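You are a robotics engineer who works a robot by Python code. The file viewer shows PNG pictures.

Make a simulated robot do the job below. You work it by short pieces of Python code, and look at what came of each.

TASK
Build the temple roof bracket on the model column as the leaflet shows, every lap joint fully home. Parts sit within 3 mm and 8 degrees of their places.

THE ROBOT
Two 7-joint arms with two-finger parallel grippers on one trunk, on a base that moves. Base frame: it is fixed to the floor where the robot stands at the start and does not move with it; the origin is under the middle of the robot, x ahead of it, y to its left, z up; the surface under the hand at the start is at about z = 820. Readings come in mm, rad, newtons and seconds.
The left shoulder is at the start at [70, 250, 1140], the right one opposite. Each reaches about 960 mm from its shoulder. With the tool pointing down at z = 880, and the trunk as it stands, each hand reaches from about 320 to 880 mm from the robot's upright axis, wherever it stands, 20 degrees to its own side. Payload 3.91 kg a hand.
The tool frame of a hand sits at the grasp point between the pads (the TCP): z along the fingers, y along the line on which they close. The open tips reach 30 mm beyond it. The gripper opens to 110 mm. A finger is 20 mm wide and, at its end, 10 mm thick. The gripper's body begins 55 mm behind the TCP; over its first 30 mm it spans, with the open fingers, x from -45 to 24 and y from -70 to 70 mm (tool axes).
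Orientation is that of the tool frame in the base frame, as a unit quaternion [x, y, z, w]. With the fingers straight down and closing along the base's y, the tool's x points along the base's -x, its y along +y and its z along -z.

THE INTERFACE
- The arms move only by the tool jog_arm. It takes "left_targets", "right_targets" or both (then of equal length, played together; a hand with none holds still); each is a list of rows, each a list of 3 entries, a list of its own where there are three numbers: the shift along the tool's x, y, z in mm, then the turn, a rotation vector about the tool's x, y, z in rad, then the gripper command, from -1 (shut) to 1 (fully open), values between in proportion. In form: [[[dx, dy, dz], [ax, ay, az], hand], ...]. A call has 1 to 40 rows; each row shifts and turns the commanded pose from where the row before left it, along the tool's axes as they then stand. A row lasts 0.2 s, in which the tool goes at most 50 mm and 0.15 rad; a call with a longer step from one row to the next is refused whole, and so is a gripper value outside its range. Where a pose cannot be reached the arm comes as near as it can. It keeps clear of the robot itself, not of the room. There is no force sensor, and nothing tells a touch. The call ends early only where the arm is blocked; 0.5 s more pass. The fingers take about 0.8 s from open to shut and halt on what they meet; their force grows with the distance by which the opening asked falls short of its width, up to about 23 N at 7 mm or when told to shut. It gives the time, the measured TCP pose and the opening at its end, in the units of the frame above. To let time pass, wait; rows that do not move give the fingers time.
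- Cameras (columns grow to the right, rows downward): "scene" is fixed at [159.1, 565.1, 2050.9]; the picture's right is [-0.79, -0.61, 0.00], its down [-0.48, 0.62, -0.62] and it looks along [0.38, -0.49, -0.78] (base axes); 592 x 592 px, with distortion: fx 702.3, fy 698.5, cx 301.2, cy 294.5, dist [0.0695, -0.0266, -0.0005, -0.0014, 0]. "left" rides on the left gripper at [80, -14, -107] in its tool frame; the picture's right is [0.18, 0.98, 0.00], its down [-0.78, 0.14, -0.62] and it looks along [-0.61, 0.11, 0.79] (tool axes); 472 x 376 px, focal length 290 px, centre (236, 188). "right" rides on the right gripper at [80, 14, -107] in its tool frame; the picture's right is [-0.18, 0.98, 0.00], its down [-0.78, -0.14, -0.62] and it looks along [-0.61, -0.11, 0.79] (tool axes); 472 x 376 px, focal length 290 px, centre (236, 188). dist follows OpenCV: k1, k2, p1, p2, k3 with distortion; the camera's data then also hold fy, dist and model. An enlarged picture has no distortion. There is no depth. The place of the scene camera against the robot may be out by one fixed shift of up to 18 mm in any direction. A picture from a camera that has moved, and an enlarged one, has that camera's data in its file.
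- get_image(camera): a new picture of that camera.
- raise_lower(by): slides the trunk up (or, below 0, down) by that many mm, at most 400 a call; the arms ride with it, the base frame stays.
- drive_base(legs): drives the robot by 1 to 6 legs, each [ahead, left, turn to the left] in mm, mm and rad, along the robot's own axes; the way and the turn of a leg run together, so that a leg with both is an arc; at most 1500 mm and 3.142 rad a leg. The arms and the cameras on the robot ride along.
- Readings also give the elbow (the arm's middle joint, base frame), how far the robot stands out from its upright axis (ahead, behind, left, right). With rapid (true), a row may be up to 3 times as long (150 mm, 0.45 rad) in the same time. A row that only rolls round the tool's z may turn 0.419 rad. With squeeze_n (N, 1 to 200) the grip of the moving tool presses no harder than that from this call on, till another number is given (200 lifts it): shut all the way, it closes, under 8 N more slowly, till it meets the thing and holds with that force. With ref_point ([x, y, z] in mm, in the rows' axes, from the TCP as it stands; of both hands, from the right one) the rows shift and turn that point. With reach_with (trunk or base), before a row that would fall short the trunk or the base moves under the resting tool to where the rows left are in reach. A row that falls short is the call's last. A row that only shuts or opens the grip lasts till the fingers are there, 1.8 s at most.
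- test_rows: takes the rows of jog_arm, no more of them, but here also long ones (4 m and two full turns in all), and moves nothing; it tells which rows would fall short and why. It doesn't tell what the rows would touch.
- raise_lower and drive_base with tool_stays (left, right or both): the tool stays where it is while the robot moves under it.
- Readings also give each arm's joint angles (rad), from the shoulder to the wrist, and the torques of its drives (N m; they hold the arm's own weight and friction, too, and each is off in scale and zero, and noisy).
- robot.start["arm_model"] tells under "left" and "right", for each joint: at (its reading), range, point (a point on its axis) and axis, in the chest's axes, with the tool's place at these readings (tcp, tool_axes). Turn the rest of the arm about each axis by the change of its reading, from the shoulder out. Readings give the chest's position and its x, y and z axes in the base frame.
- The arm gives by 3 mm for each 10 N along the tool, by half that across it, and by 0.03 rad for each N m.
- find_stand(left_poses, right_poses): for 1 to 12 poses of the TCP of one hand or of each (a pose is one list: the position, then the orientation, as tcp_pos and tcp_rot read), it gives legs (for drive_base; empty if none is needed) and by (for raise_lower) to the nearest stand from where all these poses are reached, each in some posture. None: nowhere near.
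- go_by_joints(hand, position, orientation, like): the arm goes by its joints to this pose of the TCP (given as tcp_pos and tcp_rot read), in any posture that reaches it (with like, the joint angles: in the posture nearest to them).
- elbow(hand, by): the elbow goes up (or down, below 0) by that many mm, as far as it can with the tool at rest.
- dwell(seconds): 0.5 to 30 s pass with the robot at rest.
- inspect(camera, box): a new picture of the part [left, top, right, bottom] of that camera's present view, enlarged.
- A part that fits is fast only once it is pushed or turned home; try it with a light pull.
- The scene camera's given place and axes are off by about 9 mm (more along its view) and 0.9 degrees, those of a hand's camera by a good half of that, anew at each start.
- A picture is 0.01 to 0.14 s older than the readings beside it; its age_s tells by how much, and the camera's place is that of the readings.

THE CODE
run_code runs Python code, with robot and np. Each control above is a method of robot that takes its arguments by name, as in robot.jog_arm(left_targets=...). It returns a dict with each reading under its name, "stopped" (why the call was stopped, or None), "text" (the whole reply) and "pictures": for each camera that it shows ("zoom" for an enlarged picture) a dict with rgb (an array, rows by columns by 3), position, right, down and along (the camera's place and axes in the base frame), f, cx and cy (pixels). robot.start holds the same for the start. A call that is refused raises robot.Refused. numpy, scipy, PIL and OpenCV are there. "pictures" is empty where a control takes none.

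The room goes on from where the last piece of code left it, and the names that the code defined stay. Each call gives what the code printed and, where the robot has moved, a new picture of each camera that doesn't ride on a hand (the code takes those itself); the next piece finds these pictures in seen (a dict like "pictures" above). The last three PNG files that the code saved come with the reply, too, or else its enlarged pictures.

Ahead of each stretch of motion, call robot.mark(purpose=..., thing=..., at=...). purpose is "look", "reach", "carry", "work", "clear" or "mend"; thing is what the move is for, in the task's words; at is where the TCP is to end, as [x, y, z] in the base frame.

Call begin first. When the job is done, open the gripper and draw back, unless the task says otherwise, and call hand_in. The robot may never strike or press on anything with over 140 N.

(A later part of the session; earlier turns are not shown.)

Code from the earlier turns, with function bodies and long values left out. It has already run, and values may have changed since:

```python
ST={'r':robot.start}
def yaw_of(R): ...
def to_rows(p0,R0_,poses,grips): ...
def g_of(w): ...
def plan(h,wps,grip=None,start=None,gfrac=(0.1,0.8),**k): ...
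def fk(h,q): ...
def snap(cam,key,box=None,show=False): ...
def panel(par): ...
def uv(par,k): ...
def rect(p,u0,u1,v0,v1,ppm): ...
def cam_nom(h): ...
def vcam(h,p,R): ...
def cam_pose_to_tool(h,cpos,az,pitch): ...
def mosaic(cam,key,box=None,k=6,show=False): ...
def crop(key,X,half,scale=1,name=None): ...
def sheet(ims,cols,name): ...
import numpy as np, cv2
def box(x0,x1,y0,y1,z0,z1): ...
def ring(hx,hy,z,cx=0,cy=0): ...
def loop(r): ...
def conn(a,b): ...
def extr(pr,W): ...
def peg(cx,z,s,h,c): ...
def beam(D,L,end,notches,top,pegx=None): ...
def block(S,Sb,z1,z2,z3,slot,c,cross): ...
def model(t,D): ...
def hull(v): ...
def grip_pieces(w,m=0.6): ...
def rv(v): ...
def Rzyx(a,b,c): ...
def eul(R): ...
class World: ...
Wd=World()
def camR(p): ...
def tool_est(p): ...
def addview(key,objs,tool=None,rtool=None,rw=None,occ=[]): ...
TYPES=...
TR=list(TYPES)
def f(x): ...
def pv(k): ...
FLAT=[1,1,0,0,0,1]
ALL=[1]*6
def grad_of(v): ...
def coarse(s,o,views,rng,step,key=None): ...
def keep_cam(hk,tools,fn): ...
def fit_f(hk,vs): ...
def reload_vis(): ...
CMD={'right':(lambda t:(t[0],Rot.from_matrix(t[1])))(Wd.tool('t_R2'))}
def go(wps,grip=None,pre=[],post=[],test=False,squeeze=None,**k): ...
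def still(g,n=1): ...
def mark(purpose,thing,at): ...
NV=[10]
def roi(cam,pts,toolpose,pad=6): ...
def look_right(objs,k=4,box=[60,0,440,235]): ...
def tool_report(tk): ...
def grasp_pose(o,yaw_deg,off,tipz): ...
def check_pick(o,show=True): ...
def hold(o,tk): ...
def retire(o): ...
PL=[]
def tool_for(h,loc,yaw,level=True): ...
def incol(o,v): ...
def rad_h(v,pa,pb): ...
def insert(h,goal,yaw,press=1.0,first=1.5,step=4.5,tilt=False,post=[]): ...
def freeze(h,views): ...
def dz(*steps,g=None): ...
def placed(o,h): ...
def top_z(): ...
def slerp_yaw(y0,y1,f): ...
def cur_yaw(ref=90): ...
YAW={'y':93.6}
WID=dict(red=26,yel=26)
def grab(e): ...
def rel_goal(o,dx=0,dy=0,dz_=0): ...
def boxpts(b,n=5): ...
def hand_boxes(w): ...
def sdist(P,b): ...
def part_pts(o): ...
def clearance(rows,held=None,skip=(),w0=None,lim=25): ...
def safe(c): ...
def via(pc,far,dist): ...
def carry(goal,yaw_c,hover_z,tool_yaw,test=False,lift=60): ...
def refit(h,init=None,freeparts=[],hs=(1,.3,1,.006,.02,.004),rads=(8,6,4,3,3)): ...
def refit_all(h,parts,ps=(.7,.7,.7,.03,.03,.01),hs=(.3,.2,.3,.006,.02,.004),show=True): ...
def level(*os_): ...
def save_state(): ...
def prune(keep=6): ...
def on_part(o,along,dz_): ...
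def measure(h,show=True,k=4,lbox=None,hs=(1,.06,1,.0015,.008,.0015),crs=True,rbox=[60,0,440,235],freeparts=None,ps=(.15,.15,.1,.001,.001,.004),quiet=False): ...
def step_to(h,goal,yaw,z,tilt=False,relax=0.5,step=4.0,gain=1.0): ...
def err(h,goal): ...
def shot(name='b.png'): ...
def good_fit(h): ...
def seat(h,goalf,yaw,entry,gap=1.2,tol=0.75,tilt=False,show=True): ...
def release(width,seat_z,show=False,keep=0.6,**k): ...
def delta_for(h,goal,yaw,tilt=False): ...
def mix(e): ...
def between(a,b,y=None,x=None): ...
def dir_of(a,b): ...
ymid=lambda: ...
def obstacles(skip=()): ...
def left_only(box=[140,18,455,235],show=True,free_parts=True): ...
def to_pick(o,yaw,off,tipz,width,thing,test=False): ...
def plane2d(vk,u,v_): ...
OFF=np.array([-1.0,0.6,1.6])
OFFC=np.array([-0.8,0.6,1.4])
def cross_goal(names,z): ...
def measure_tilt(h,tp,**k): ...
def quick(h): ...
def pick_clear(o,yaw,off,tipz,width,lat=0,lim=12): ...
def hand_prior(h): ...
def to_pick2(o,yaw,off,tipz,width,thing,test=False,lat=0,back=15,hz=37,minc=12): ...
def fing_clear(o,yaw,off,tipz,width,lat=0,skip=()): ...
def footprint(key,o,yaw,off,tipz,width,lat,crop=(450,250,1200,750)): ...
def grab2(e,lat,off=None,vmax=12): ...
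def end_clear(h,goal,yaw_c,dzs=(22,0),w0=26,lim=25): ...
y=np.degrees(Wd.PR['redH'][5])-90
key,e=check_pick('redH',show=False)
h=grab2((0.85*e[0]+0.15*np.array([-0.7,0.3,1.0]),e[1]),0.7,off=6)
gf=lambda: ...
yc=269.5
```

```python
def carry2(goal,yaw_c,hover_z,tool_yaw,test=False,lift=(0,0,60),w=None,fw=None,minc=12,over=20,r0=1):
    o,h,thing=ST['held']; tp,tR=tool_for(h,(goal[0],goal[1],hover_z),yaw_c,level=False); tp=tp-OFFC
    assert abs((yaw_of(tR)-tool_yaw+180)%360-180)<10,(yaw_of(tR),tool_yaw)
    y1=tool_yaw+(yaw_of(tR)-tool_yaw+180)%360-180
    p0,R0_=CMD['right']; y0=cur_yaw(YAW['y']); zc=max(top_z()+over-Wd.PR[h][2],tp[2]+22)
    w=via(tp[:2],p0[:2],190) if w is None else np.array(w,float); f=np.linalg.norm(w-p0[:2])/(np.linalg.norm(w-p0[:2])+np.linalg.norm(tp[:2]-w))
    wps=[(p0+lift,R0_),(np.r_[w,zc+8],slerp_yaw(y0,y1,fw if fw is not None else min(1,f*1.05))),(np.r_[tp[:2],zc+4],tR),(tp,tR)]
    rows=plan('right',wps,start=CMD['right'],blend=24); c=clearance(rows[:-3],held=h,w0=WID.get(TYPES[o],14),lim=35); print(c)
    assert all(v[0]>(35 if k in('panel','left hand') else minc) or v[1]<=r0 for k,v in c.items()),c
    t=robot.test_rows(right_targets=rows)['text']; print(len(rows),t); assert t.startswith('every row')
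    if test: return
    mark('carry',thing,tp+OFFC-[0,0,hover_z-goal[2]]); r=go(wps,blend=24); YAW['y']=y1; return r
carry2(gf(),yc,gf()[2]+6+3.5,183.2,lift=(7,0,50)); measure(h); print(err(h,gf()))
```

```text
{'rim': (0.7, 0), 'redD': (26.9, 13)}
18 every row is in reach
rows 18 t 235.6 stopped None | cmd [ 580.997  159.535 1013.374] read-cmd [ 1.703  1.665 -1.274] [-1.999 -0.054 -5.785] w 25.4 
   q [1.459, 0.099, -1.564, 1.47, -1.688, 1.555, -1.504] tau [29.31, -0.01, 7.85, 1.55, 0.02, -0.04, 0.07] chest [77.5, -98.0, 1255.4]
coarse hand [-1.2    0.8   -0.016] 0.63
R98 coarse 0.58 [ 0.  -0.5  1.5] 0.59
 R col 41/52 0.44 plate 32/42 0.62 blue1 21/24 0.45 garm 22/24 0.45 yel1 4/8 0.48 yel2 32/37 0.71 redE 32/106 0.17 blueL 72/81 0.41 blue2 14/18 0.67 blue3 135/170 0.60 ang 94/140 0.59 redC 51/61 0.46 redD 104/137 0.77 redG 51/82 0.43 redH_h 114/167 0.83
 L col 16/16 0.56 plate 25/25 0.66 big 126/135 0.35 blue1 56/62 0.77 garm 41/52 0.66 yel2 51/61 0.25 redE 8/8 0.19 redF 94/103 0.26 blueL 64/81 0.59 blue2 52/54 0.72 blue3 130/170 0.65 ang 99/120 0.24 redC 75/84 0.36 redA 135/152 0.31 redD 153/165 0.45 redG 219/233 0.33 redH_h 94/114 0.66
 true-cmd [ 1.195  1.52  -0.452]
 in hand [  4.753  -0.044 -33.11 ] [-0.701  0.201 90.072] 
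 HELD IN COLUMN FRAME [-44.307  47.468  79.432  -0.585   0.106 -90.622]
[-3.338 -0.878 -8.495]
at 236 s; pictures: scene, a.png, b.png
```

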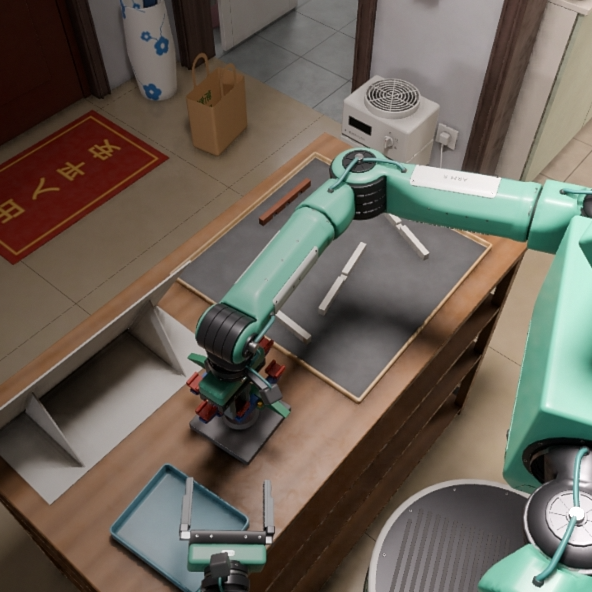

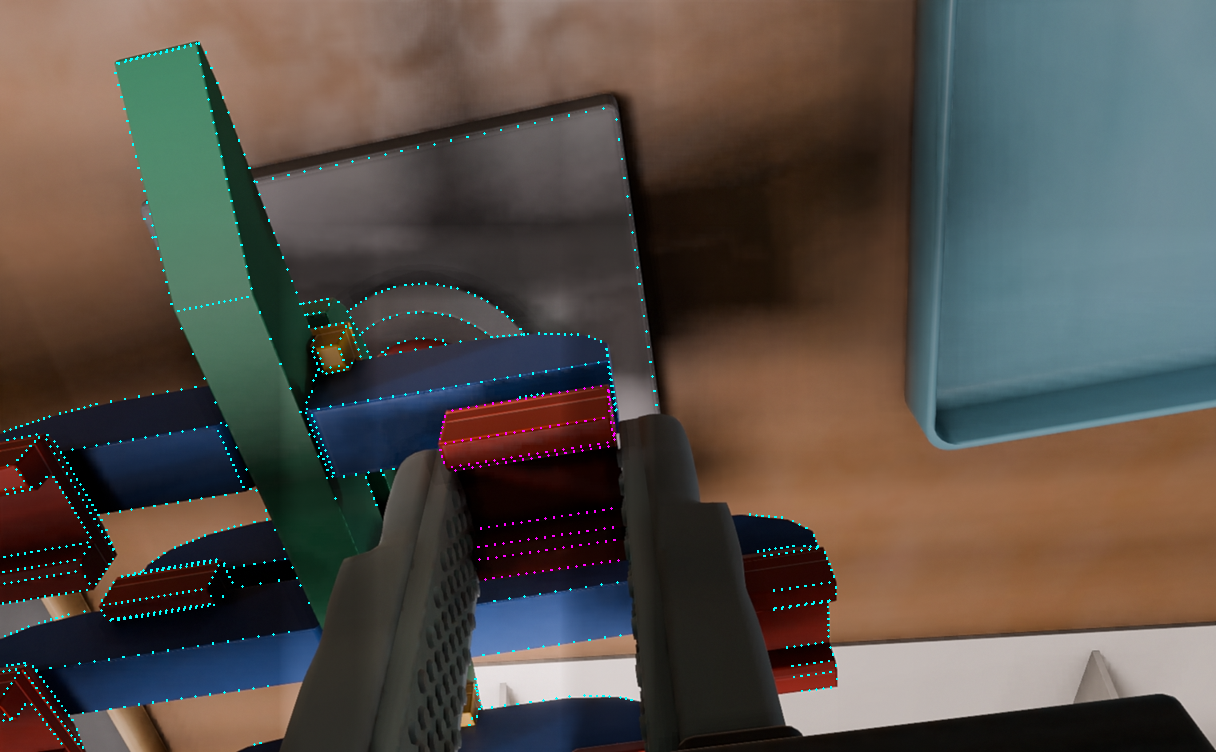

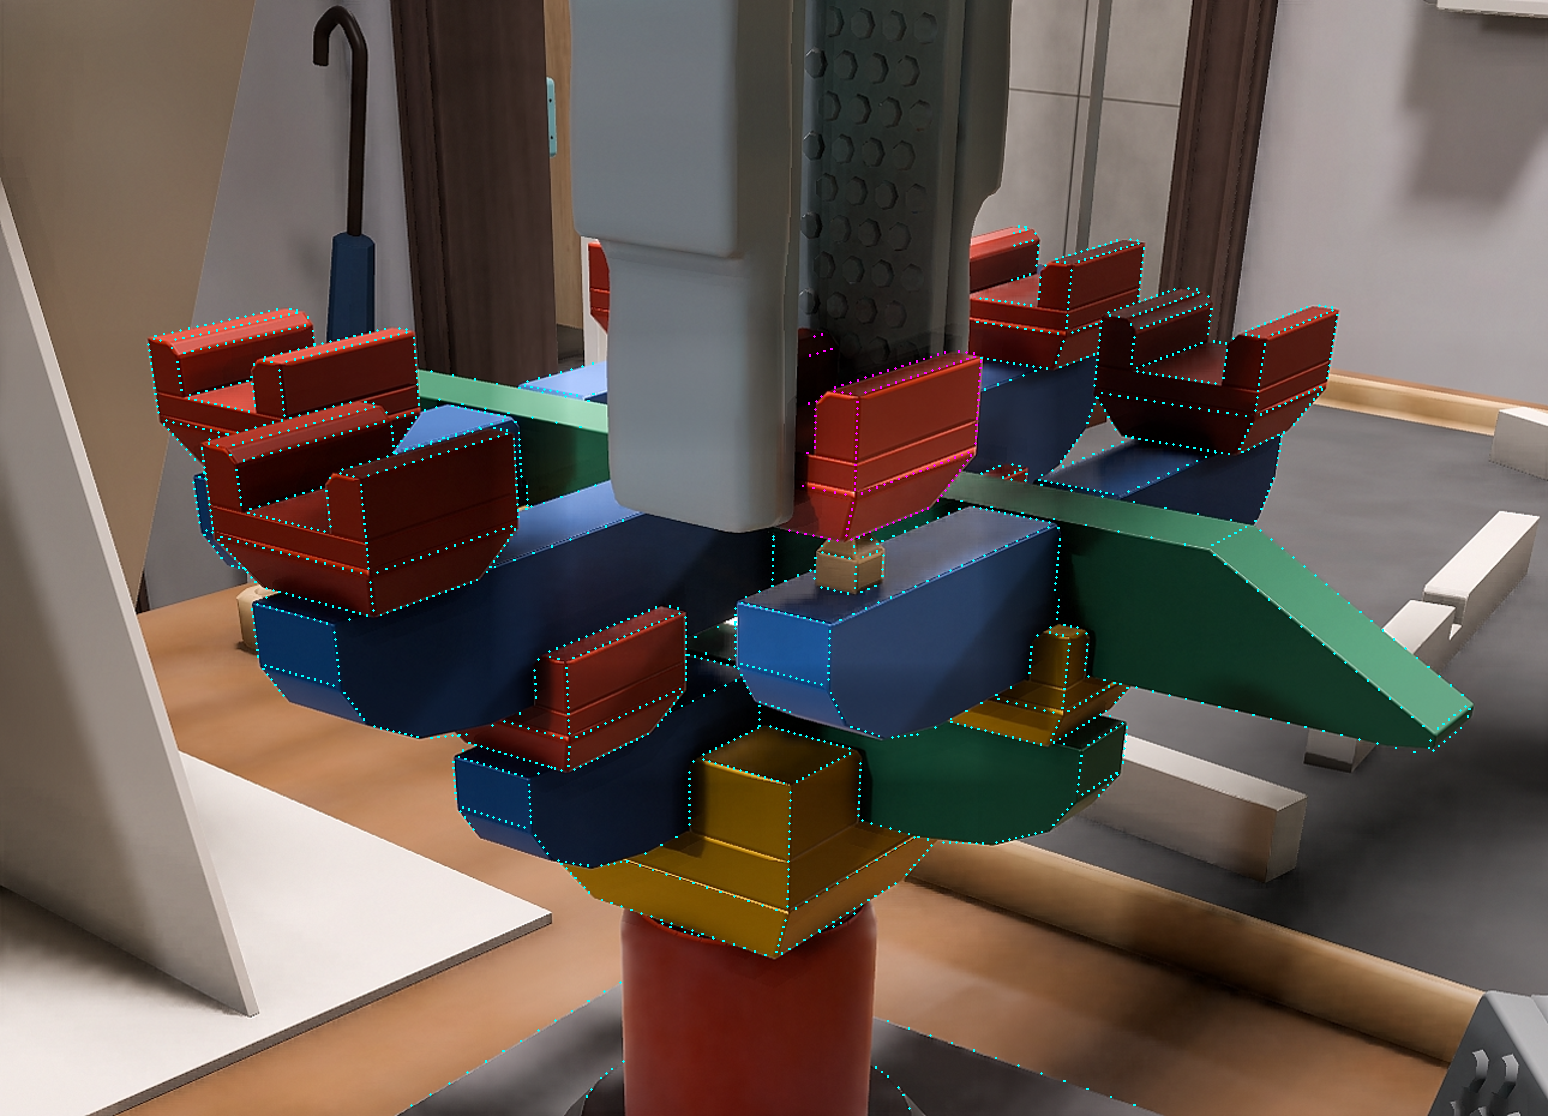

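```python
NEU=np.array([-0.4,0.3,0.5])
g=gf(); step_to(h,g,yc,g[2]+6.9,relax=0.4,gain=1.0); quick(h)
```

```text
rows 2 t 236.3 stopped None | cmd [ 578.358  158.938 1011.399] read-cmd [ 2.942  1.062 -0.299] [-1.999 -0.054 -5.785] w 25.4 
   q [1.456, 0.101, -1.566, 1.477, -1.689, 1.553, -1.496] tau [29.0, -0.77, 7.88, 1.18, -0.02, 0.06, 0.12] chest [77.5, -98.1, 1255.4]
R99 coarse 0.58 [ 0.5 -1.5  0.5] 0.62
 true-cmd [1.614 0.357 0.364]
 in hand [  4.807  -0.057 -33.054] [-0.754  0.2   90.036] 
 HELD IN COLUMN FRAME [-46.702  45.86   78.331  -0.663   0.092 -90.689]
err [-0.875  0.741 -7.344] True
at 236 s; pictures: scene, b.png
```

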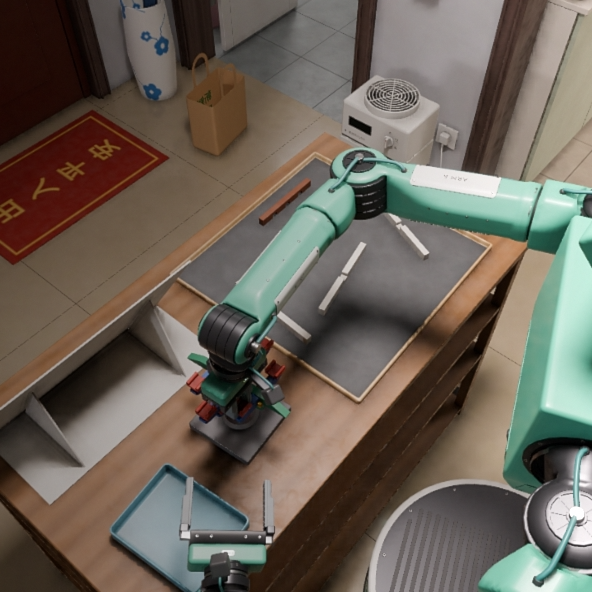

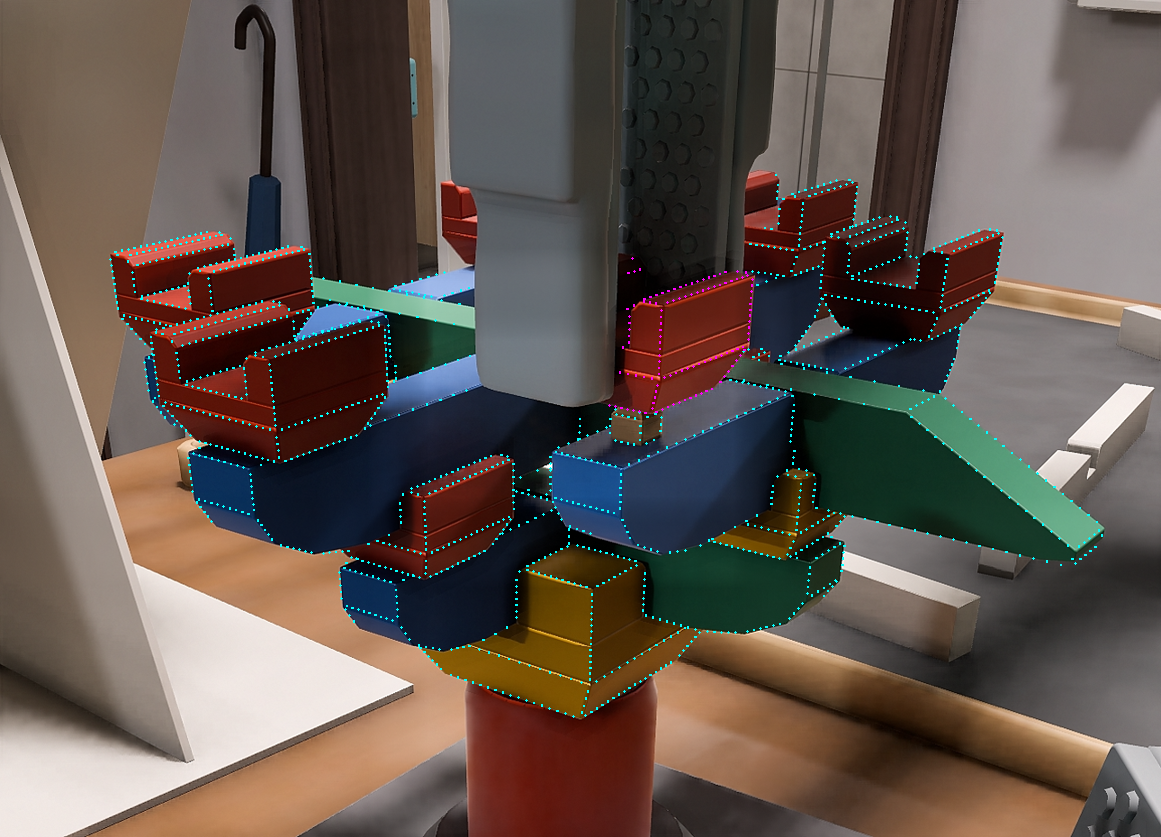

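```python
g=gf(); step_to(h,g,yc,g[2]+4.6,relax=0.15,gain=1.0); quick(h)
```

```text
rows 2 t 237.0 stopped None | cmd [ 577.74   159.631 1008.635] read-cmd [ 1.16   0.169 -0.235] [-1.999 -0.054 -5.785] w 25.4 
   q [1.454, 0.099, -1.569, 1.478, -1.691, 1.552, -1.492] tau [29.43, -0.76, 8.24, 1.57, 0.0, -0.06, 0.1] chest [77.5, -98.1, 1255.4]
R100 coarse 0.59 [ 0.   -0.75  1.  ] 0.64
 true-cmd [0.698 0.288 1.104]
 in hand [  4.778  -0.064 -33.019] [-0.672  0.199 90.047] 
 HELD IN COLUMN FRAME [-48.17   46.577  76.342  -0.592   0.073 -90.689]
err [ 0.561  0.044 -5.336] True
at 237 s; pictures: scene, b.png
```

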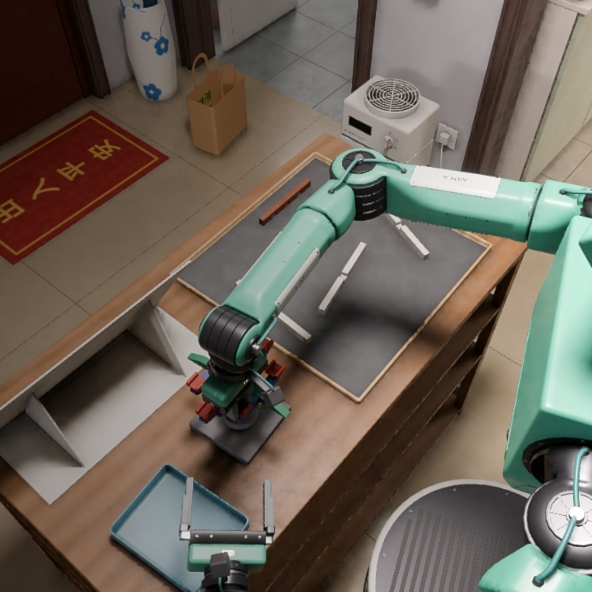

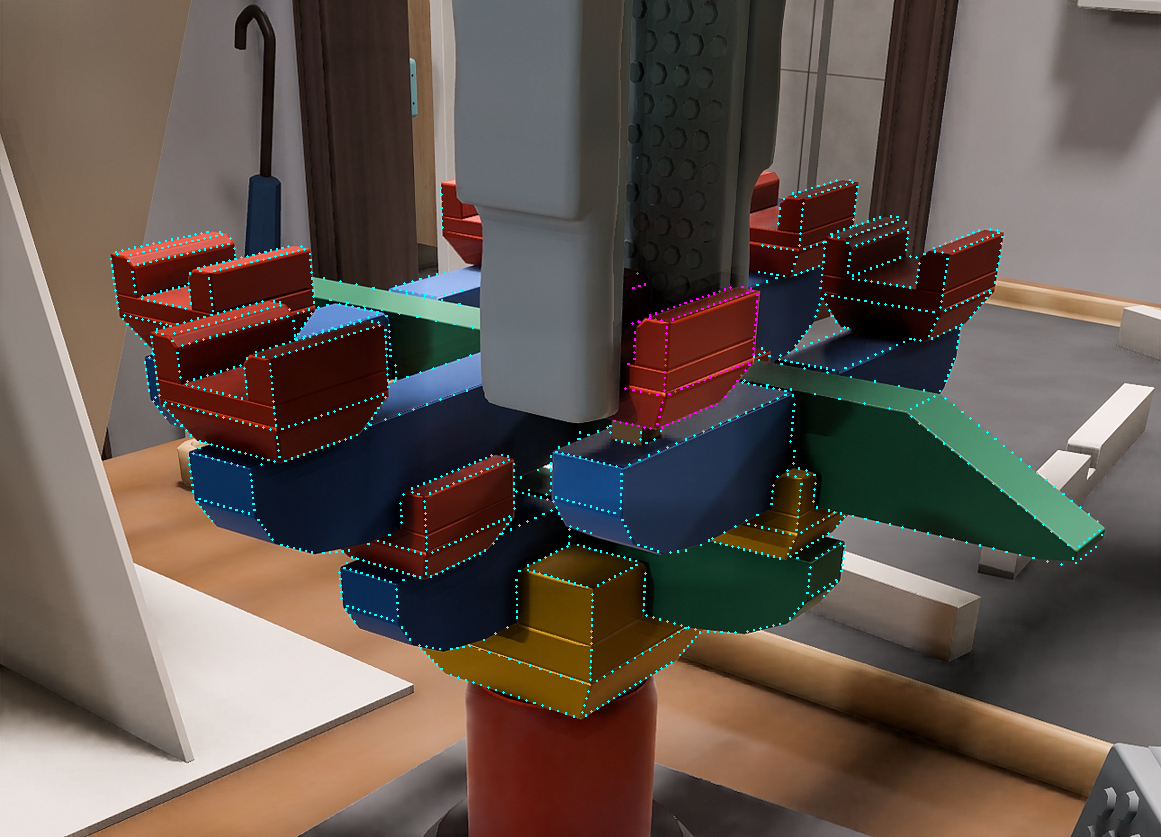

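```python
g=gf(); step_to(h,g+[-0.15,0,0],yc,g[2]+1.2,relax=0.15,gain=0.9); quick(h)
```

```text
rows 2 t 237.7 stopped None | cmd [ 578.255  159.692 1004.589] read-cmd [0.845 0.508 0.411] [-1.999 -0.054 -5.785] w 25.4 
   q [1.449, 0.099, -1.571, 1.475, -1.695, 1.546, -1.496] tau [29.53, 0.16, 7.99, 1.68, 0.02, -0.03, 0.1] chest [77.5, -98.1, 1255.4]
R101 coarse 0.58 [0.25 0.   1.5 ] 0.62
 true-cmd [0.821 0.212 1.873]
 in hand [  4.796  -0.059 -32.971] [-0.54   0.206 90.045] 
 HELD IN COLUMN FRAME [-47.552  46.542  73.114  -0.459   0.123 -90.684]
err [-0.017  0.062 -2.107] True
at 238 s; pictures: scene, b.png
```

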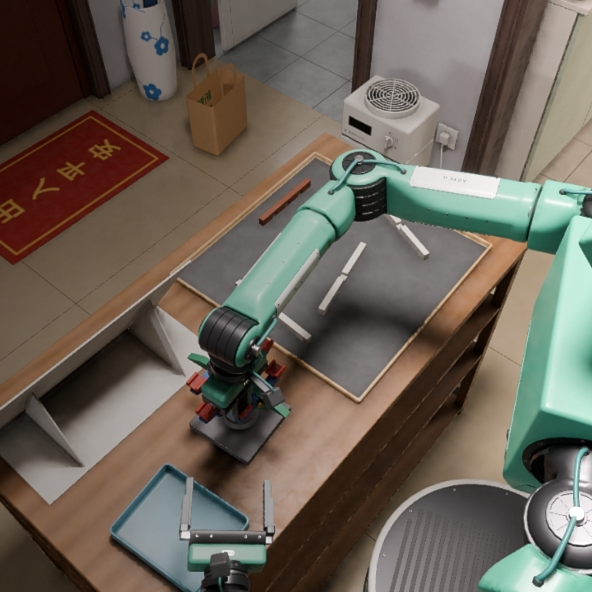

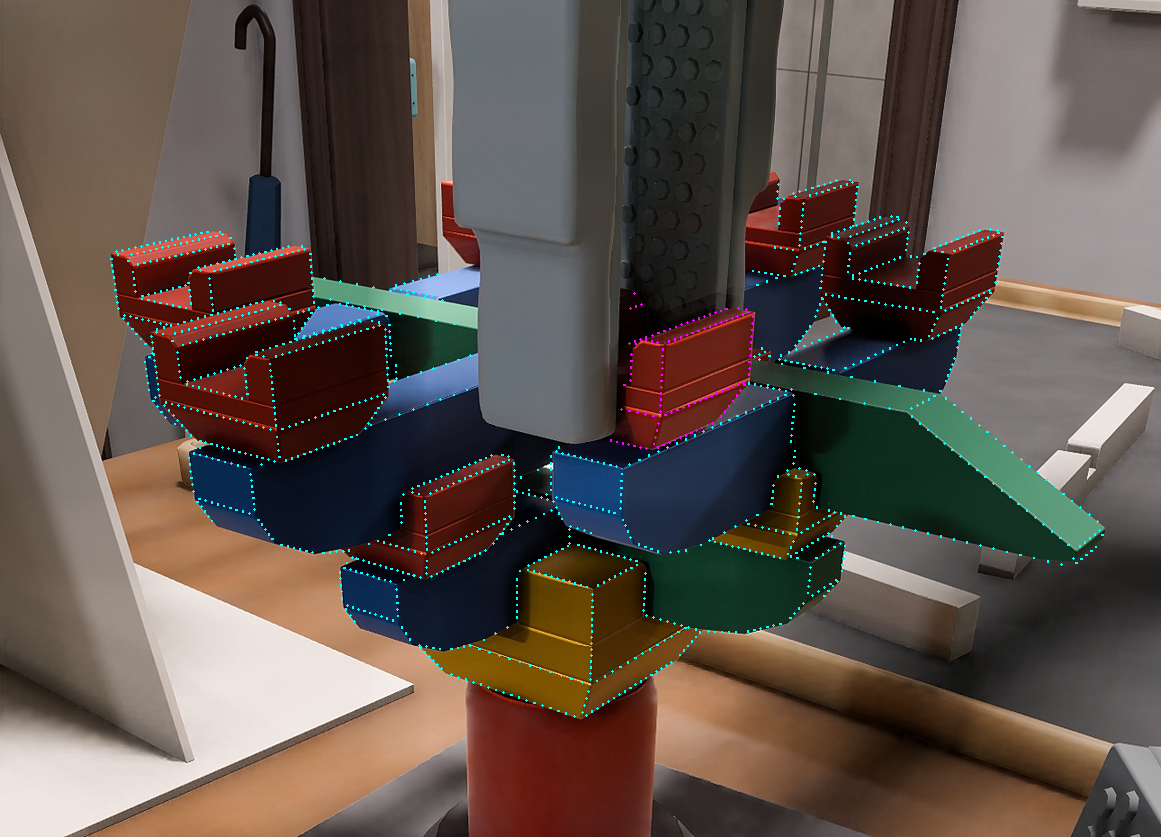

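```python
release(36,70.95); shot()
for o in TR: print(o,np.round(Wd.PR[o][:3],1),round(np.degrees(Wd.PR[o][5]),1))
y=np.degrees(Wd.PR['white3'][5])
to_pick2('white3',y,20,8.5,26,'white beam',test=True,back=40)
```

```text
rows 3 t 238.8 stopped None | cmd [ 578.255  159.692 1003.025] read-cmd [0.545 1.008 0.175] [-3.997 -0.108 -5.785] w 35.6 
   q [1.447, 0.099, -1.573, 1.473, -1.696, 1.545, -1.497] tau [29.53, -0.18, 8.09, 1.56, 0.11, 0.01, 0.08] chest [77.5, -98.1, 1255.4]
R102 coarse 0.58 [ 0.  -1.   1.5] 0.61
 true-cmd [0.581 0.429 1.026]
   big [ 0.015  0.05   0.088  0.052 -0.035 89.71 ] moved [-0.107  0.105  0.066]
   blue1 [ 0.35  -0.122 20.988 -0.052  0.083 90.073] moved [-0.002 -0.099  0.031]
   garm [  -0.096   -0.571   20.942   -0.003    0.015 -179.785] moved [-0.029 -0.001  0.053]
   yel1 [  47.992   -0.561   41.066   -0.002   -0.005 -179.989] moved [0.061 0.029 0.051]
   yel2 [ -48.269   -0.726   41.113   -0.024   -0.031 -179.474] moved [-0.041 -0.032  0.052]
   redE [  0.23  -48.334  40.826  -0.035  -0.006  90.309] moved [-0.019 -0.015 -0.047]
   redF [-0.138 47.601 41.026 -0.043  0.    90.289] moved [-0.052  0.073  0.065]
   blueL [-0.123 -0.545 50.559 -0.164 -0.043 90.15 ] moved [-0.053  0.077  0.032]
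   blue2 [47.991 -0.846 50.933 -0.032  0.111 89.971] moved [-0.007  0.029 -0.009]
   blue3 [-48.13   -1.476  50.823  -0.142   0.041  88.893] moved [ 0.128 -0.085 -0.184]
   ang [  -0.568   -0.969   50.943    0.002    0.023 -179.638] moved [ 0.072 -0.009  0.021]
   redB [ 48.078 -49.065  70.97    0.      0.     90.736] moved [0. 0. 0.]
   redC [  0.027 -82.989  70.943   0.004   0.     90.659] moved [-0.006 -0.008  0.033]
   redA [48.015 47.702 71.068 -0.064  0.045 90.03 ] moved [ 0.008  0.019 -0.061]
   redD [-49.343 -49.978  70.997  -0.034  -0.082 -90.139] moved [-0.129 -0.067  0.112]
   redG [-0.335 81.607 70.968  0.062 -0.013 89.681] moved [-0.128  0.042  0.037]
   redH [-47.145  46.526  71.088  -0.115   0.082 -90.332] moved [ 0.407 -0.016  0.138]
brown [ 920.8 -392.     0. ] -91.4
white1 [ 656.4 -493.3    0. ] 156.3
white2 [ 671.1 -283.6    0. ] 100.0
white3 [ 735.2 -114.7    0. ] 173.8
{'panel': (34.7, 8), 'yel2': (26.0, 0), 'redF': (32.7, 0), 'blueL': (29.1, 0), 'blue3': (12.7, 0), 'ang': (17.7, 0), 'redB': (26.9, 5), 'redC': (27.5, 4), 'redD': (32.0, 2), 'redG': (20.0, 0), 'redH': (4.8, 0), 'white3': (17.3, 13)}
{'panel': (79.2, 0)}
14 every row is in reach
at 239 s; pictures: scene, b.png
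```

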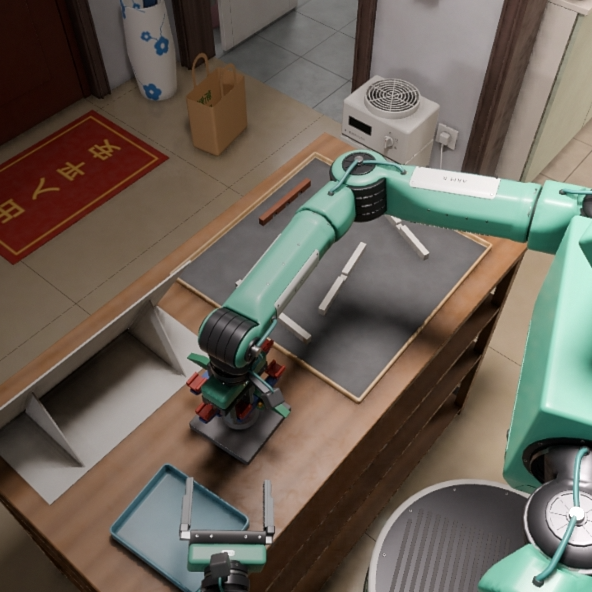

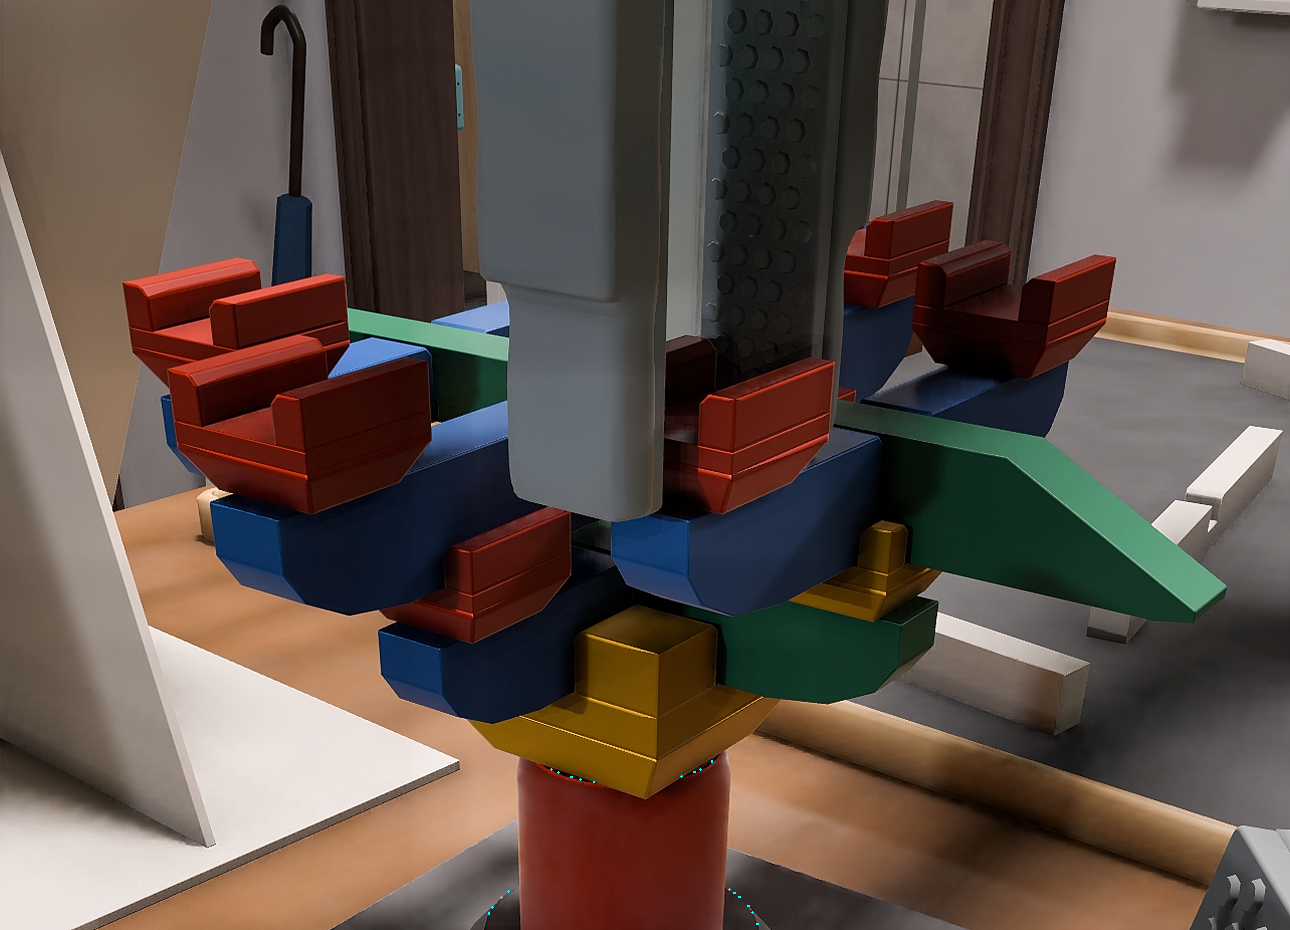

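```python
def to_pick3(o,yaw,off,tipz,width,thing,w,fw=0.7,test=False,hz=37,minc=14,dzw=4):
    "via point w (xy) at travel height"
    gp,gR=grasp_pose(o,yaw,off,tipz); hov=np.r_[gp[:2],Wd.PR['floor'][0]+hz+30]-OFF
    p0,R0_=CMD['right']; y0=cur_yaw(YAW['y']); zc=top_z()+30+22; w=np.array(w,float); u=(hov[:2]-w)/np.linalg.norm(hov[:2]-w)
    up=np.r_[p0[:2],max(zc+8,p0[2]+30)]
    wps=[(up,R0_),(np.r_[w,zc+dzw],slerp_yaw(y0,yaw,fw)),(np.r_[hov[:2]-u*10,hov[2]+34],slerp_yaw(y0,yaw,0.98)),(hov,gR)]
    kw=dict(grip=g_of(width),gfrac=(0.3,0.7),blend=24)
    rows=plan('right',wps,start=CMD['right'],**kw); c=clearance(rows,lim=35); print(c)
    assert all(v[0]>(35 if k in('panel','left hand') else minc) or v[1]<=1 for k,v in c.items()),c
    print(pick_clear(o,yaw,off,tipz,width))
    t=robot.test_rows(right_targets=rows+to_rows(hov,gR,[(gp-OFF,gR)],[g_of(width)]))['text']; print(len(rows),t); assert t.startswith('every row')
    if test: return
    mark('reach',thing,gp); r=go(wps,**kw); YAW['y']=yaw; ST['pick']=(o,yaw,off,tipz,thing)
    return r
to_pick3('white3',y,20,8.5,26,'white beam',(690,-80),test=True)
```

```text
{'panel': (62.2, 9), 'yel2': (25.8, 0), 'redF': (32.6, 0), 'blueL': (29.1, 0), 'blue3': (12.5, 0), 'ang': (17.6, 0), 'redB': (31.8, 5), 'redC': (28.6, 5), 'redD': (30.9, 3), 'redG': (20.0, 0), 'redH': (4.8, 0), 'white3': (17.3, 13)}
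{'panel': (79.2, 0)}
14 every row is in reach
at 239 s; pictures: scene
```

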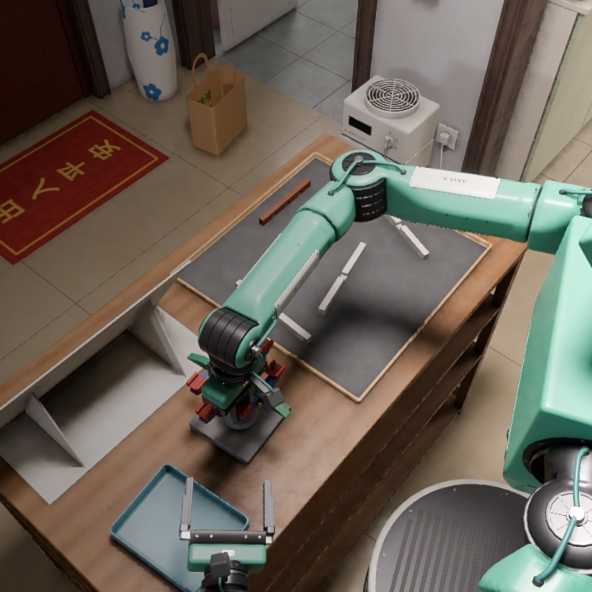

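```python
to_pick3('white3',y,20,8.5,26,'white beam',(690,-80)); key,e=check_pick('white3')
def left_parts(ps=(.5,.5,.08,.002,.002,.008),box=[135,5,350,160],rk=None):
    left_only(box=box,show=False); lk=ST['lk']; tl='t_'+lk
    fr={tl:ALL}; pr={tl:(Wd.PR[tl].copy(),[.3,.3,.3,.001,.001,.001])}; vs=[lk]
    if rk: fr['t_'+rk]=ALL; pr['t_'+rk]=(Wd.PR['t_'+rk].copy(),[.5,.5,.5,.001,.001,.001]); vs.append(rk)
    for o in PL: fr[o]=ALL; m=Wd.PR[o].copy(); m[3:5]=0; pr[o]=(m,ps)
    Wd.solve(vs,fr,pr,rads=(8,6,5,4,3,3),verbose=False); print({o:s for o,s in Wd.stat[lk].items() if o not in TR})
    for o in PL: print(o,incol(o,None))
    Wd.draw(lk,'b.png',scale=1.2,objs=['col','plate']+PL)
left_parts(rk='R102')
```

```text
{'panel': (62.2, 9), 'yel2': (25.8, 0), 'redF': (32.6, 0), 'blueL': (29.1, 0), 'blue3': (12.5, 0), 'ang': (17.6, 0), 'redB': (31.8, 5), 'redC': (28.6, 5), 'redD': (30.9, 3), 'redG': (20.0, 0), 'redH': (4.8, 0), 'white3': (17.3, 13)}
{'panel': (79.2, 0)}
14 every row is in reach
rows 14 t 242.6 stopped None | cmd [ 756.054 -117.469  891.585] read-cmd [2.346 1.769 0.815] [0.    0.    1.497] w 25.6 
   q [1.286, 0.667, -1.595, 1.47, -1.778, 1.349, -1.887] tau [29.13, 2.65, 7.79, 1.62, 0.06, 0.25, 0.15] chest [76.8, -100.6, 1260.0]
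coarse (array([-1.  , -2.25,  0.  ]), np.float64(0.5472020200498966))
R103 {'white3': (191, 214, 0.26)}
part shift [ 0.065  0.191  0.     0.     0.    -0.001]
true [ 757.532 -117.496  891.47 ] true-cmd [ 1.478 -0.026 -0.115] [-1.616 -1.182  1.148]  true-read [-0.72  -2.12  -0.563] [-1.82  -0.267  0.336]
(array([ 0.5  , -1.5  , -0.75 ,  0.001]), np.float64(0.5890849585646949))
L104 {'col': (16, 16, 0.52), 'plate': (25, 25, 0.5), 'big': (117, 135, 0.42), 'blue1': (53, 60, 0.62), 'garm': (41, 51, 0.9), 'yel2': (53, 61, 0.27), 'redE': (6, 6, 0.32), 'redF': (97, 102, 0.29), 'blueL': (84, 110, 0.58), 'blue2': (67, 72, 0.66), 'blue3': (100, 121, 0.81), 'ang': (108, 124, 0.44), 'redB': (140, 150, 0.27), 'redC': (125, 133, 0.53), 'redA': (144, 152, 0.31), 'redD': (158, 168, 0.42), 'redG': (216, 234, 0.5), 'redH': (204, 223, 0.42), 'brown': (2, 2, 0.16), 'white1': (14, 16, 0.49), 'white2': (88, 88, 0.23), 'white3': (49, 49, 0.45)}
{'col': (16, 16, 0.57), 'plate': (25, 25, 0.52), 'big': (124, 135, 0.42), 'blue1': (56, 62, 0.65), 'garm': (40, 50, 0.85), 'yel2': (51, 60, 0.2), 'redE': (6, 6, 0.34), 'redF': (96, 102, 0.19), 'blueL': (87, 110, 0.56), 'blue2': (71, 72, 0.6), 'blue3': (102, 121, 0.74), 'ang': (109, 124, 0.21), 'redB': (144, 150, 0.31), 'redC': (128, 134, 0.3), 'redA': (133, 152, 0.25), 'redD': (158, 168, 0.4), 'redG': (214, 234, 0.31), 'redH': (205, 222, 0.32)}
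big [-0.006  0.127  0.115  0.052 -0.04  89.668]
blue1 [ 0.398 -0.078 20.975 -0.02   0.068 90.064]
garm [  -0.045   -0.56    20.938   -0.004    0.027 -179.768]
yel1 [  48.065   -0.533   41.068   -0.001   -0.001 -179.976]
yel2 [ -48.205   -0.739   41.102   -0.004   -0.01  -179.413]
redE [  0.257 -48.331  40.832  -0.009  -0.001  90.36 ]
redF [-0.131 47.645 41.035 -0.016 -0.008 90.303]
blueL [-0.11  -0.514 50.609 -0.092 -0.006 90.138]
blue2 [47.935 -0.573 50.913 -0.036  0.021 90.168]
blue3 [-48.105  -1.486  50.829  -0.087  -0.014  88.921]
ang [  -0.515   -0.96    50.939    0.014    0.017 -179.602]
redB [ 48.301 -49.03   70.985   0.009  -0.023  90.735]
redC [  0.128 -83.067  70.875  -0.001  -0.014  90.634]
redA [48.03  47.764 71.065 -0.03   0.022 90.038]
redD [-49.302 -50.009  71.005  -0.024  -0.01  -90.134]
redG [-0.265 81.646 70.949 -0.009 -0.013 89.58 ]
redH [-47.096  46.484  71.096  -0.086   0.045 -90.533]
at 243 s; pictures: scene, a.png, b.png
```

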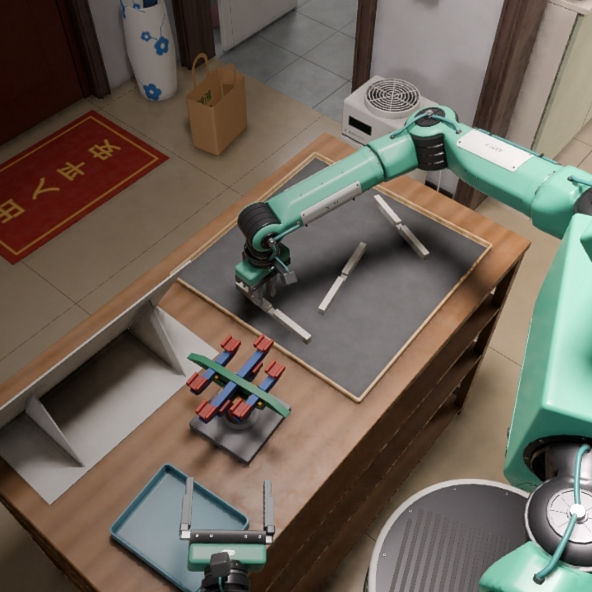

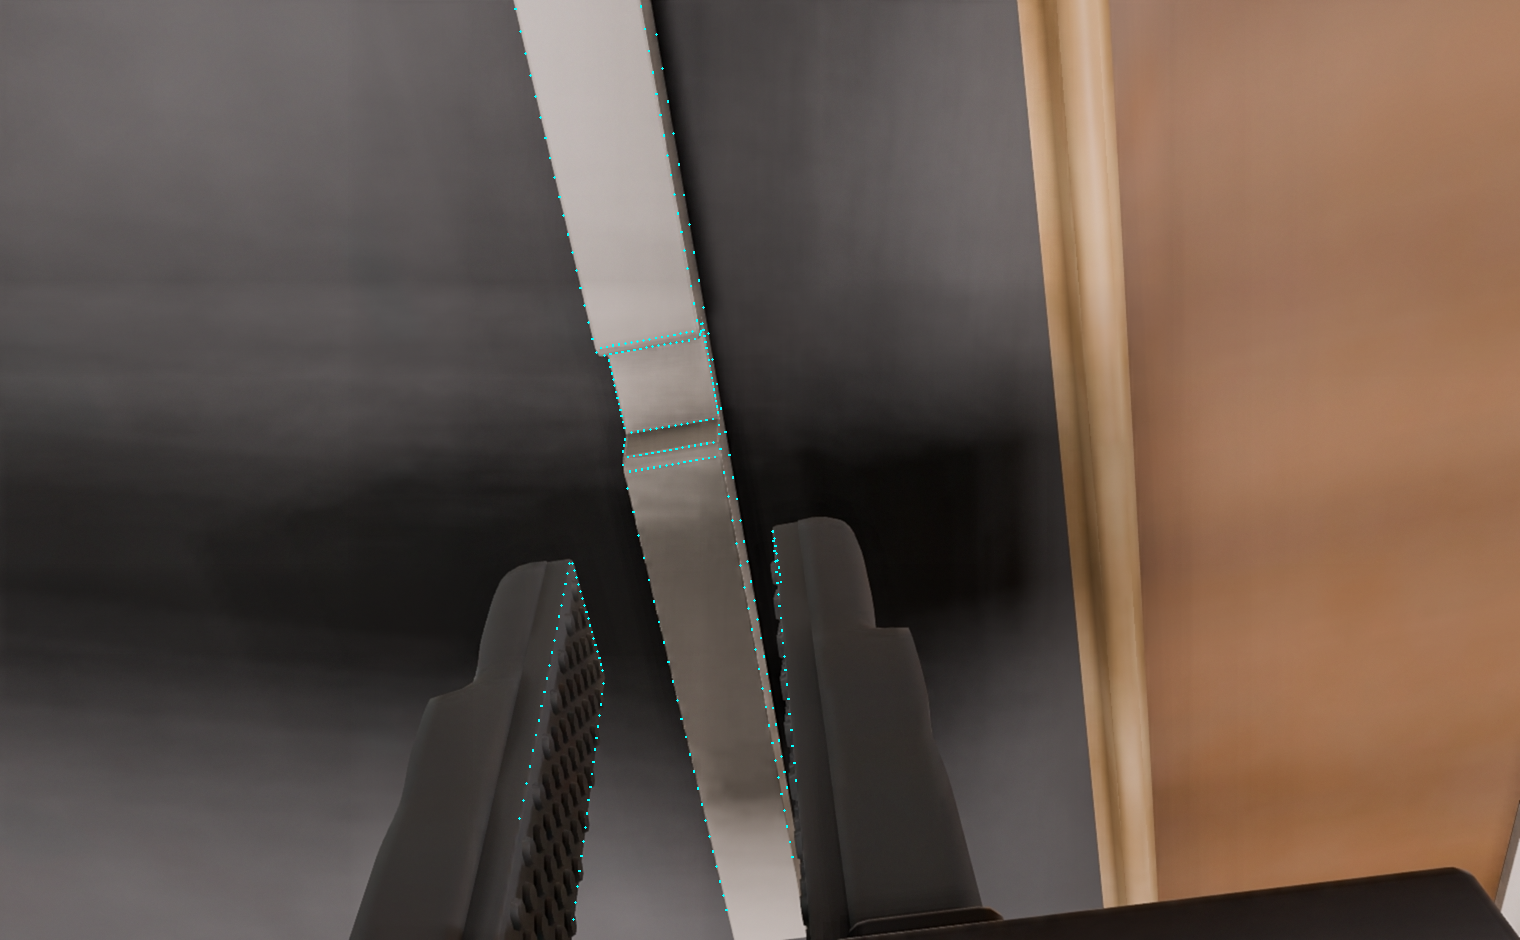

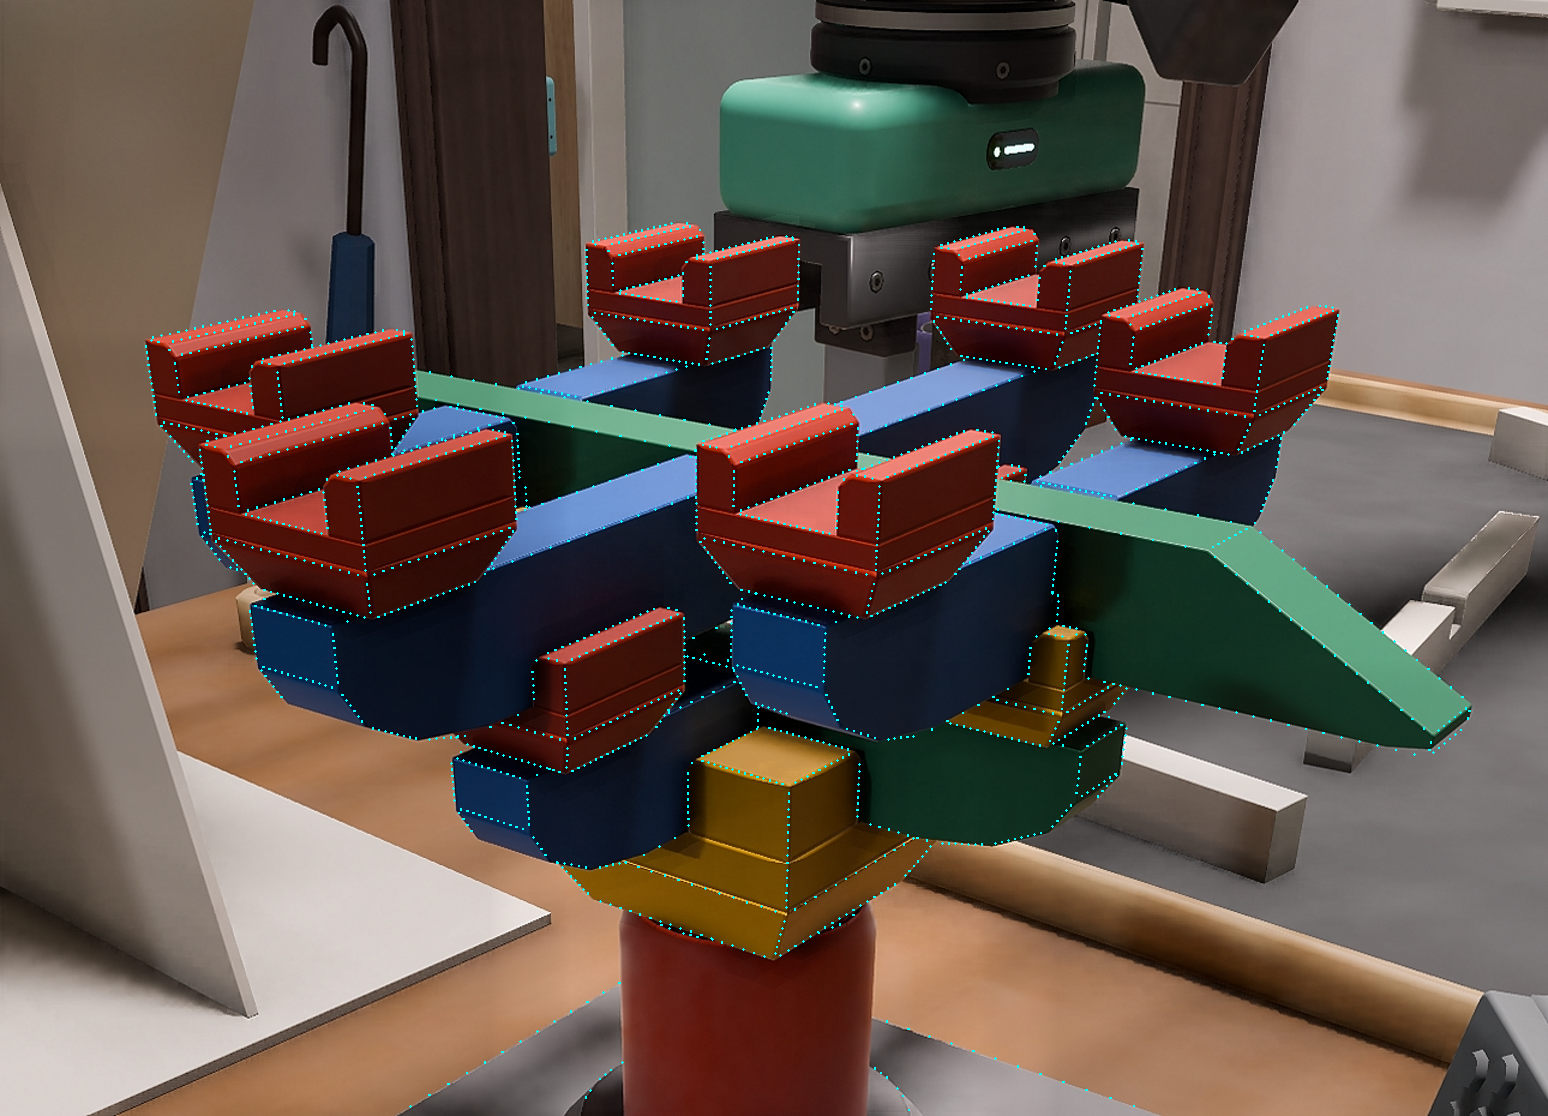

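```python
print(Wd.PR['scene'],Wd.PR['col'],Wd.PR['plate'],Wd.obj['plate'])
def scene_check(box=[165,315,315,475],show=True,draw=True):
    NV[0]+=1; sk='S%d'%NV[0]; mosaic('scene',sk,box,6); addview(sk,['col','plate']+PL); sv={k:v.copy() for k,v in Wd.PR.items()}
    Wd.solve([sk],{'scene':ALL},{'scene':(sv['scene'].copy(),[1,1,.3,.0003,.0003,.0003])},rads=(5,4,3,2),verbose=True)
    print('scene shift',Wd.PR['scene']-sv['scene'])
    fr={'scene':ALL}; pr={'scene':(Wd.PR['scene'].copy(),[1,1,.3,.0003,.0003,.0003])}
    for o in PL: fr[o]=FLAT; pr[o]=(sv[o].copy(),(1,1,.05,.001,.001,.02))
    Wd.solve([sk],fr,pr,rads=(4,3,2,2),verbose=True)
    for o in PL:
        if Wd.stat[sk].get(o,(0,))[0]>25: print(o,incol(o,None)[[0,1,5]],'diff',(Wd.PR[o]-sv[o])[:2])
    if show: Wd.draw(sk,'a.png',scale=1.3,objs=None if draw else ['plate'])
    Wd.PR.update(sv); return sk
sk=scene_check()
```

```text
[-13.432  -5.656  -9.653   0.002   0.01   -0.002] [624.698 116.199 900.37    0.      0.      0.063] [0. 0. 0. 0. 0. 0.] {'type': 'plate', 'par': 'col', 'wt': 0.1}
S105 {'col': (50, 66, 0.73), 'plate': (64, 69, 0.86), 'big': (23, 47, 1.12), 'blue1': (34, 40, 0.53), 'garm': (20, 27, 0.35), 'yel1': (14, 17, 0.85), 'yel2': (14, 16, 0.36), 'redE': (58, 58, 0.36), 'redF': (60, 63, 0.67), 'blueL': (104, 115, 0.33), 'blue2': (86, 94, 0.52), 'blue3': (79, 92, 0.34), 'ang': (170, 186, 0.34), 'redB': (70, 110, 1.14), 'redC': (103, 111, 0.45), 'redA': (83, 118, 1.06), 'redD': (109, 111, 0.49), 'redG': (117, 122, 0.41), 'redH': (119, 121, 0.4)}
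scene shift [-0.585  0.463  0.821 -0.    -0.     0.   ]
S105 {'col': (46, 66, 0.25), 'plate': (65, 69, 0.38), 'big': (41, 48, 0.15), 'blue1': (29, 40, 0.44), 'garm': (22, 27, 0.19), 'yel1': (14, 16, 0.2), 'yel2': (14, 16, 0.4), 'redE': (58, 58, 0.32), 'redF': (61, 63, 0.5), 'blueL': (106, 113, 0.22), 'blue2': (87, 94, 0.4), 'blue3': (79, 91, 0.31), 'ang': (173, 186, 0.19), 'redB': (109, 110, 0.29), 'redC': (107, 111, 0.26), 'redA': (116, 118, 0.24), 'redD': (109, 111, 0.23), 'redG': (118, 122, 0.31), 'redH': (119, 121, 0.33)}
big [ 0.147 -0.258 89.641] diff [ 0.152 -0.385]
blue1 [ 0.412 -0.064 90.173] diff [0.014 0.014]
redE [  0.138 -48.029  90.337] diff [-0.119  0.302]
redF [-0.211 47.954 90.256] diff [-0.08   0.309]
blueL [-0.221 -0.632 90.135] diff [-0.11  -0.118]
blue2 [47.557 -0.449 90.19 ] diff [-0.378  0.123]
blue3 [-48.176  -1.308  88.952] diff [-0.071  0.178]
ang [  -0.455   -0.805 -179.615] diff [0.06  0.155]
redB [ 47.704 -48.322  90.354] diff [-0.597  0.708]
redC [ -0.154 -82.418  90.252] diff [-0.282  0.649]
redA [47.445 47.901 90.128] diff [-0.585  0.137]
redD [-49.381 -49.402 -90.266] diff [-0.079  0.607]
redG [-0.552 81.721 90.032] diff [-0.288  0.075]
redH [-47.236  46.683 -90.444] diff [-0.14  0.2 ]
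at 243 s; pictures: a.png
```

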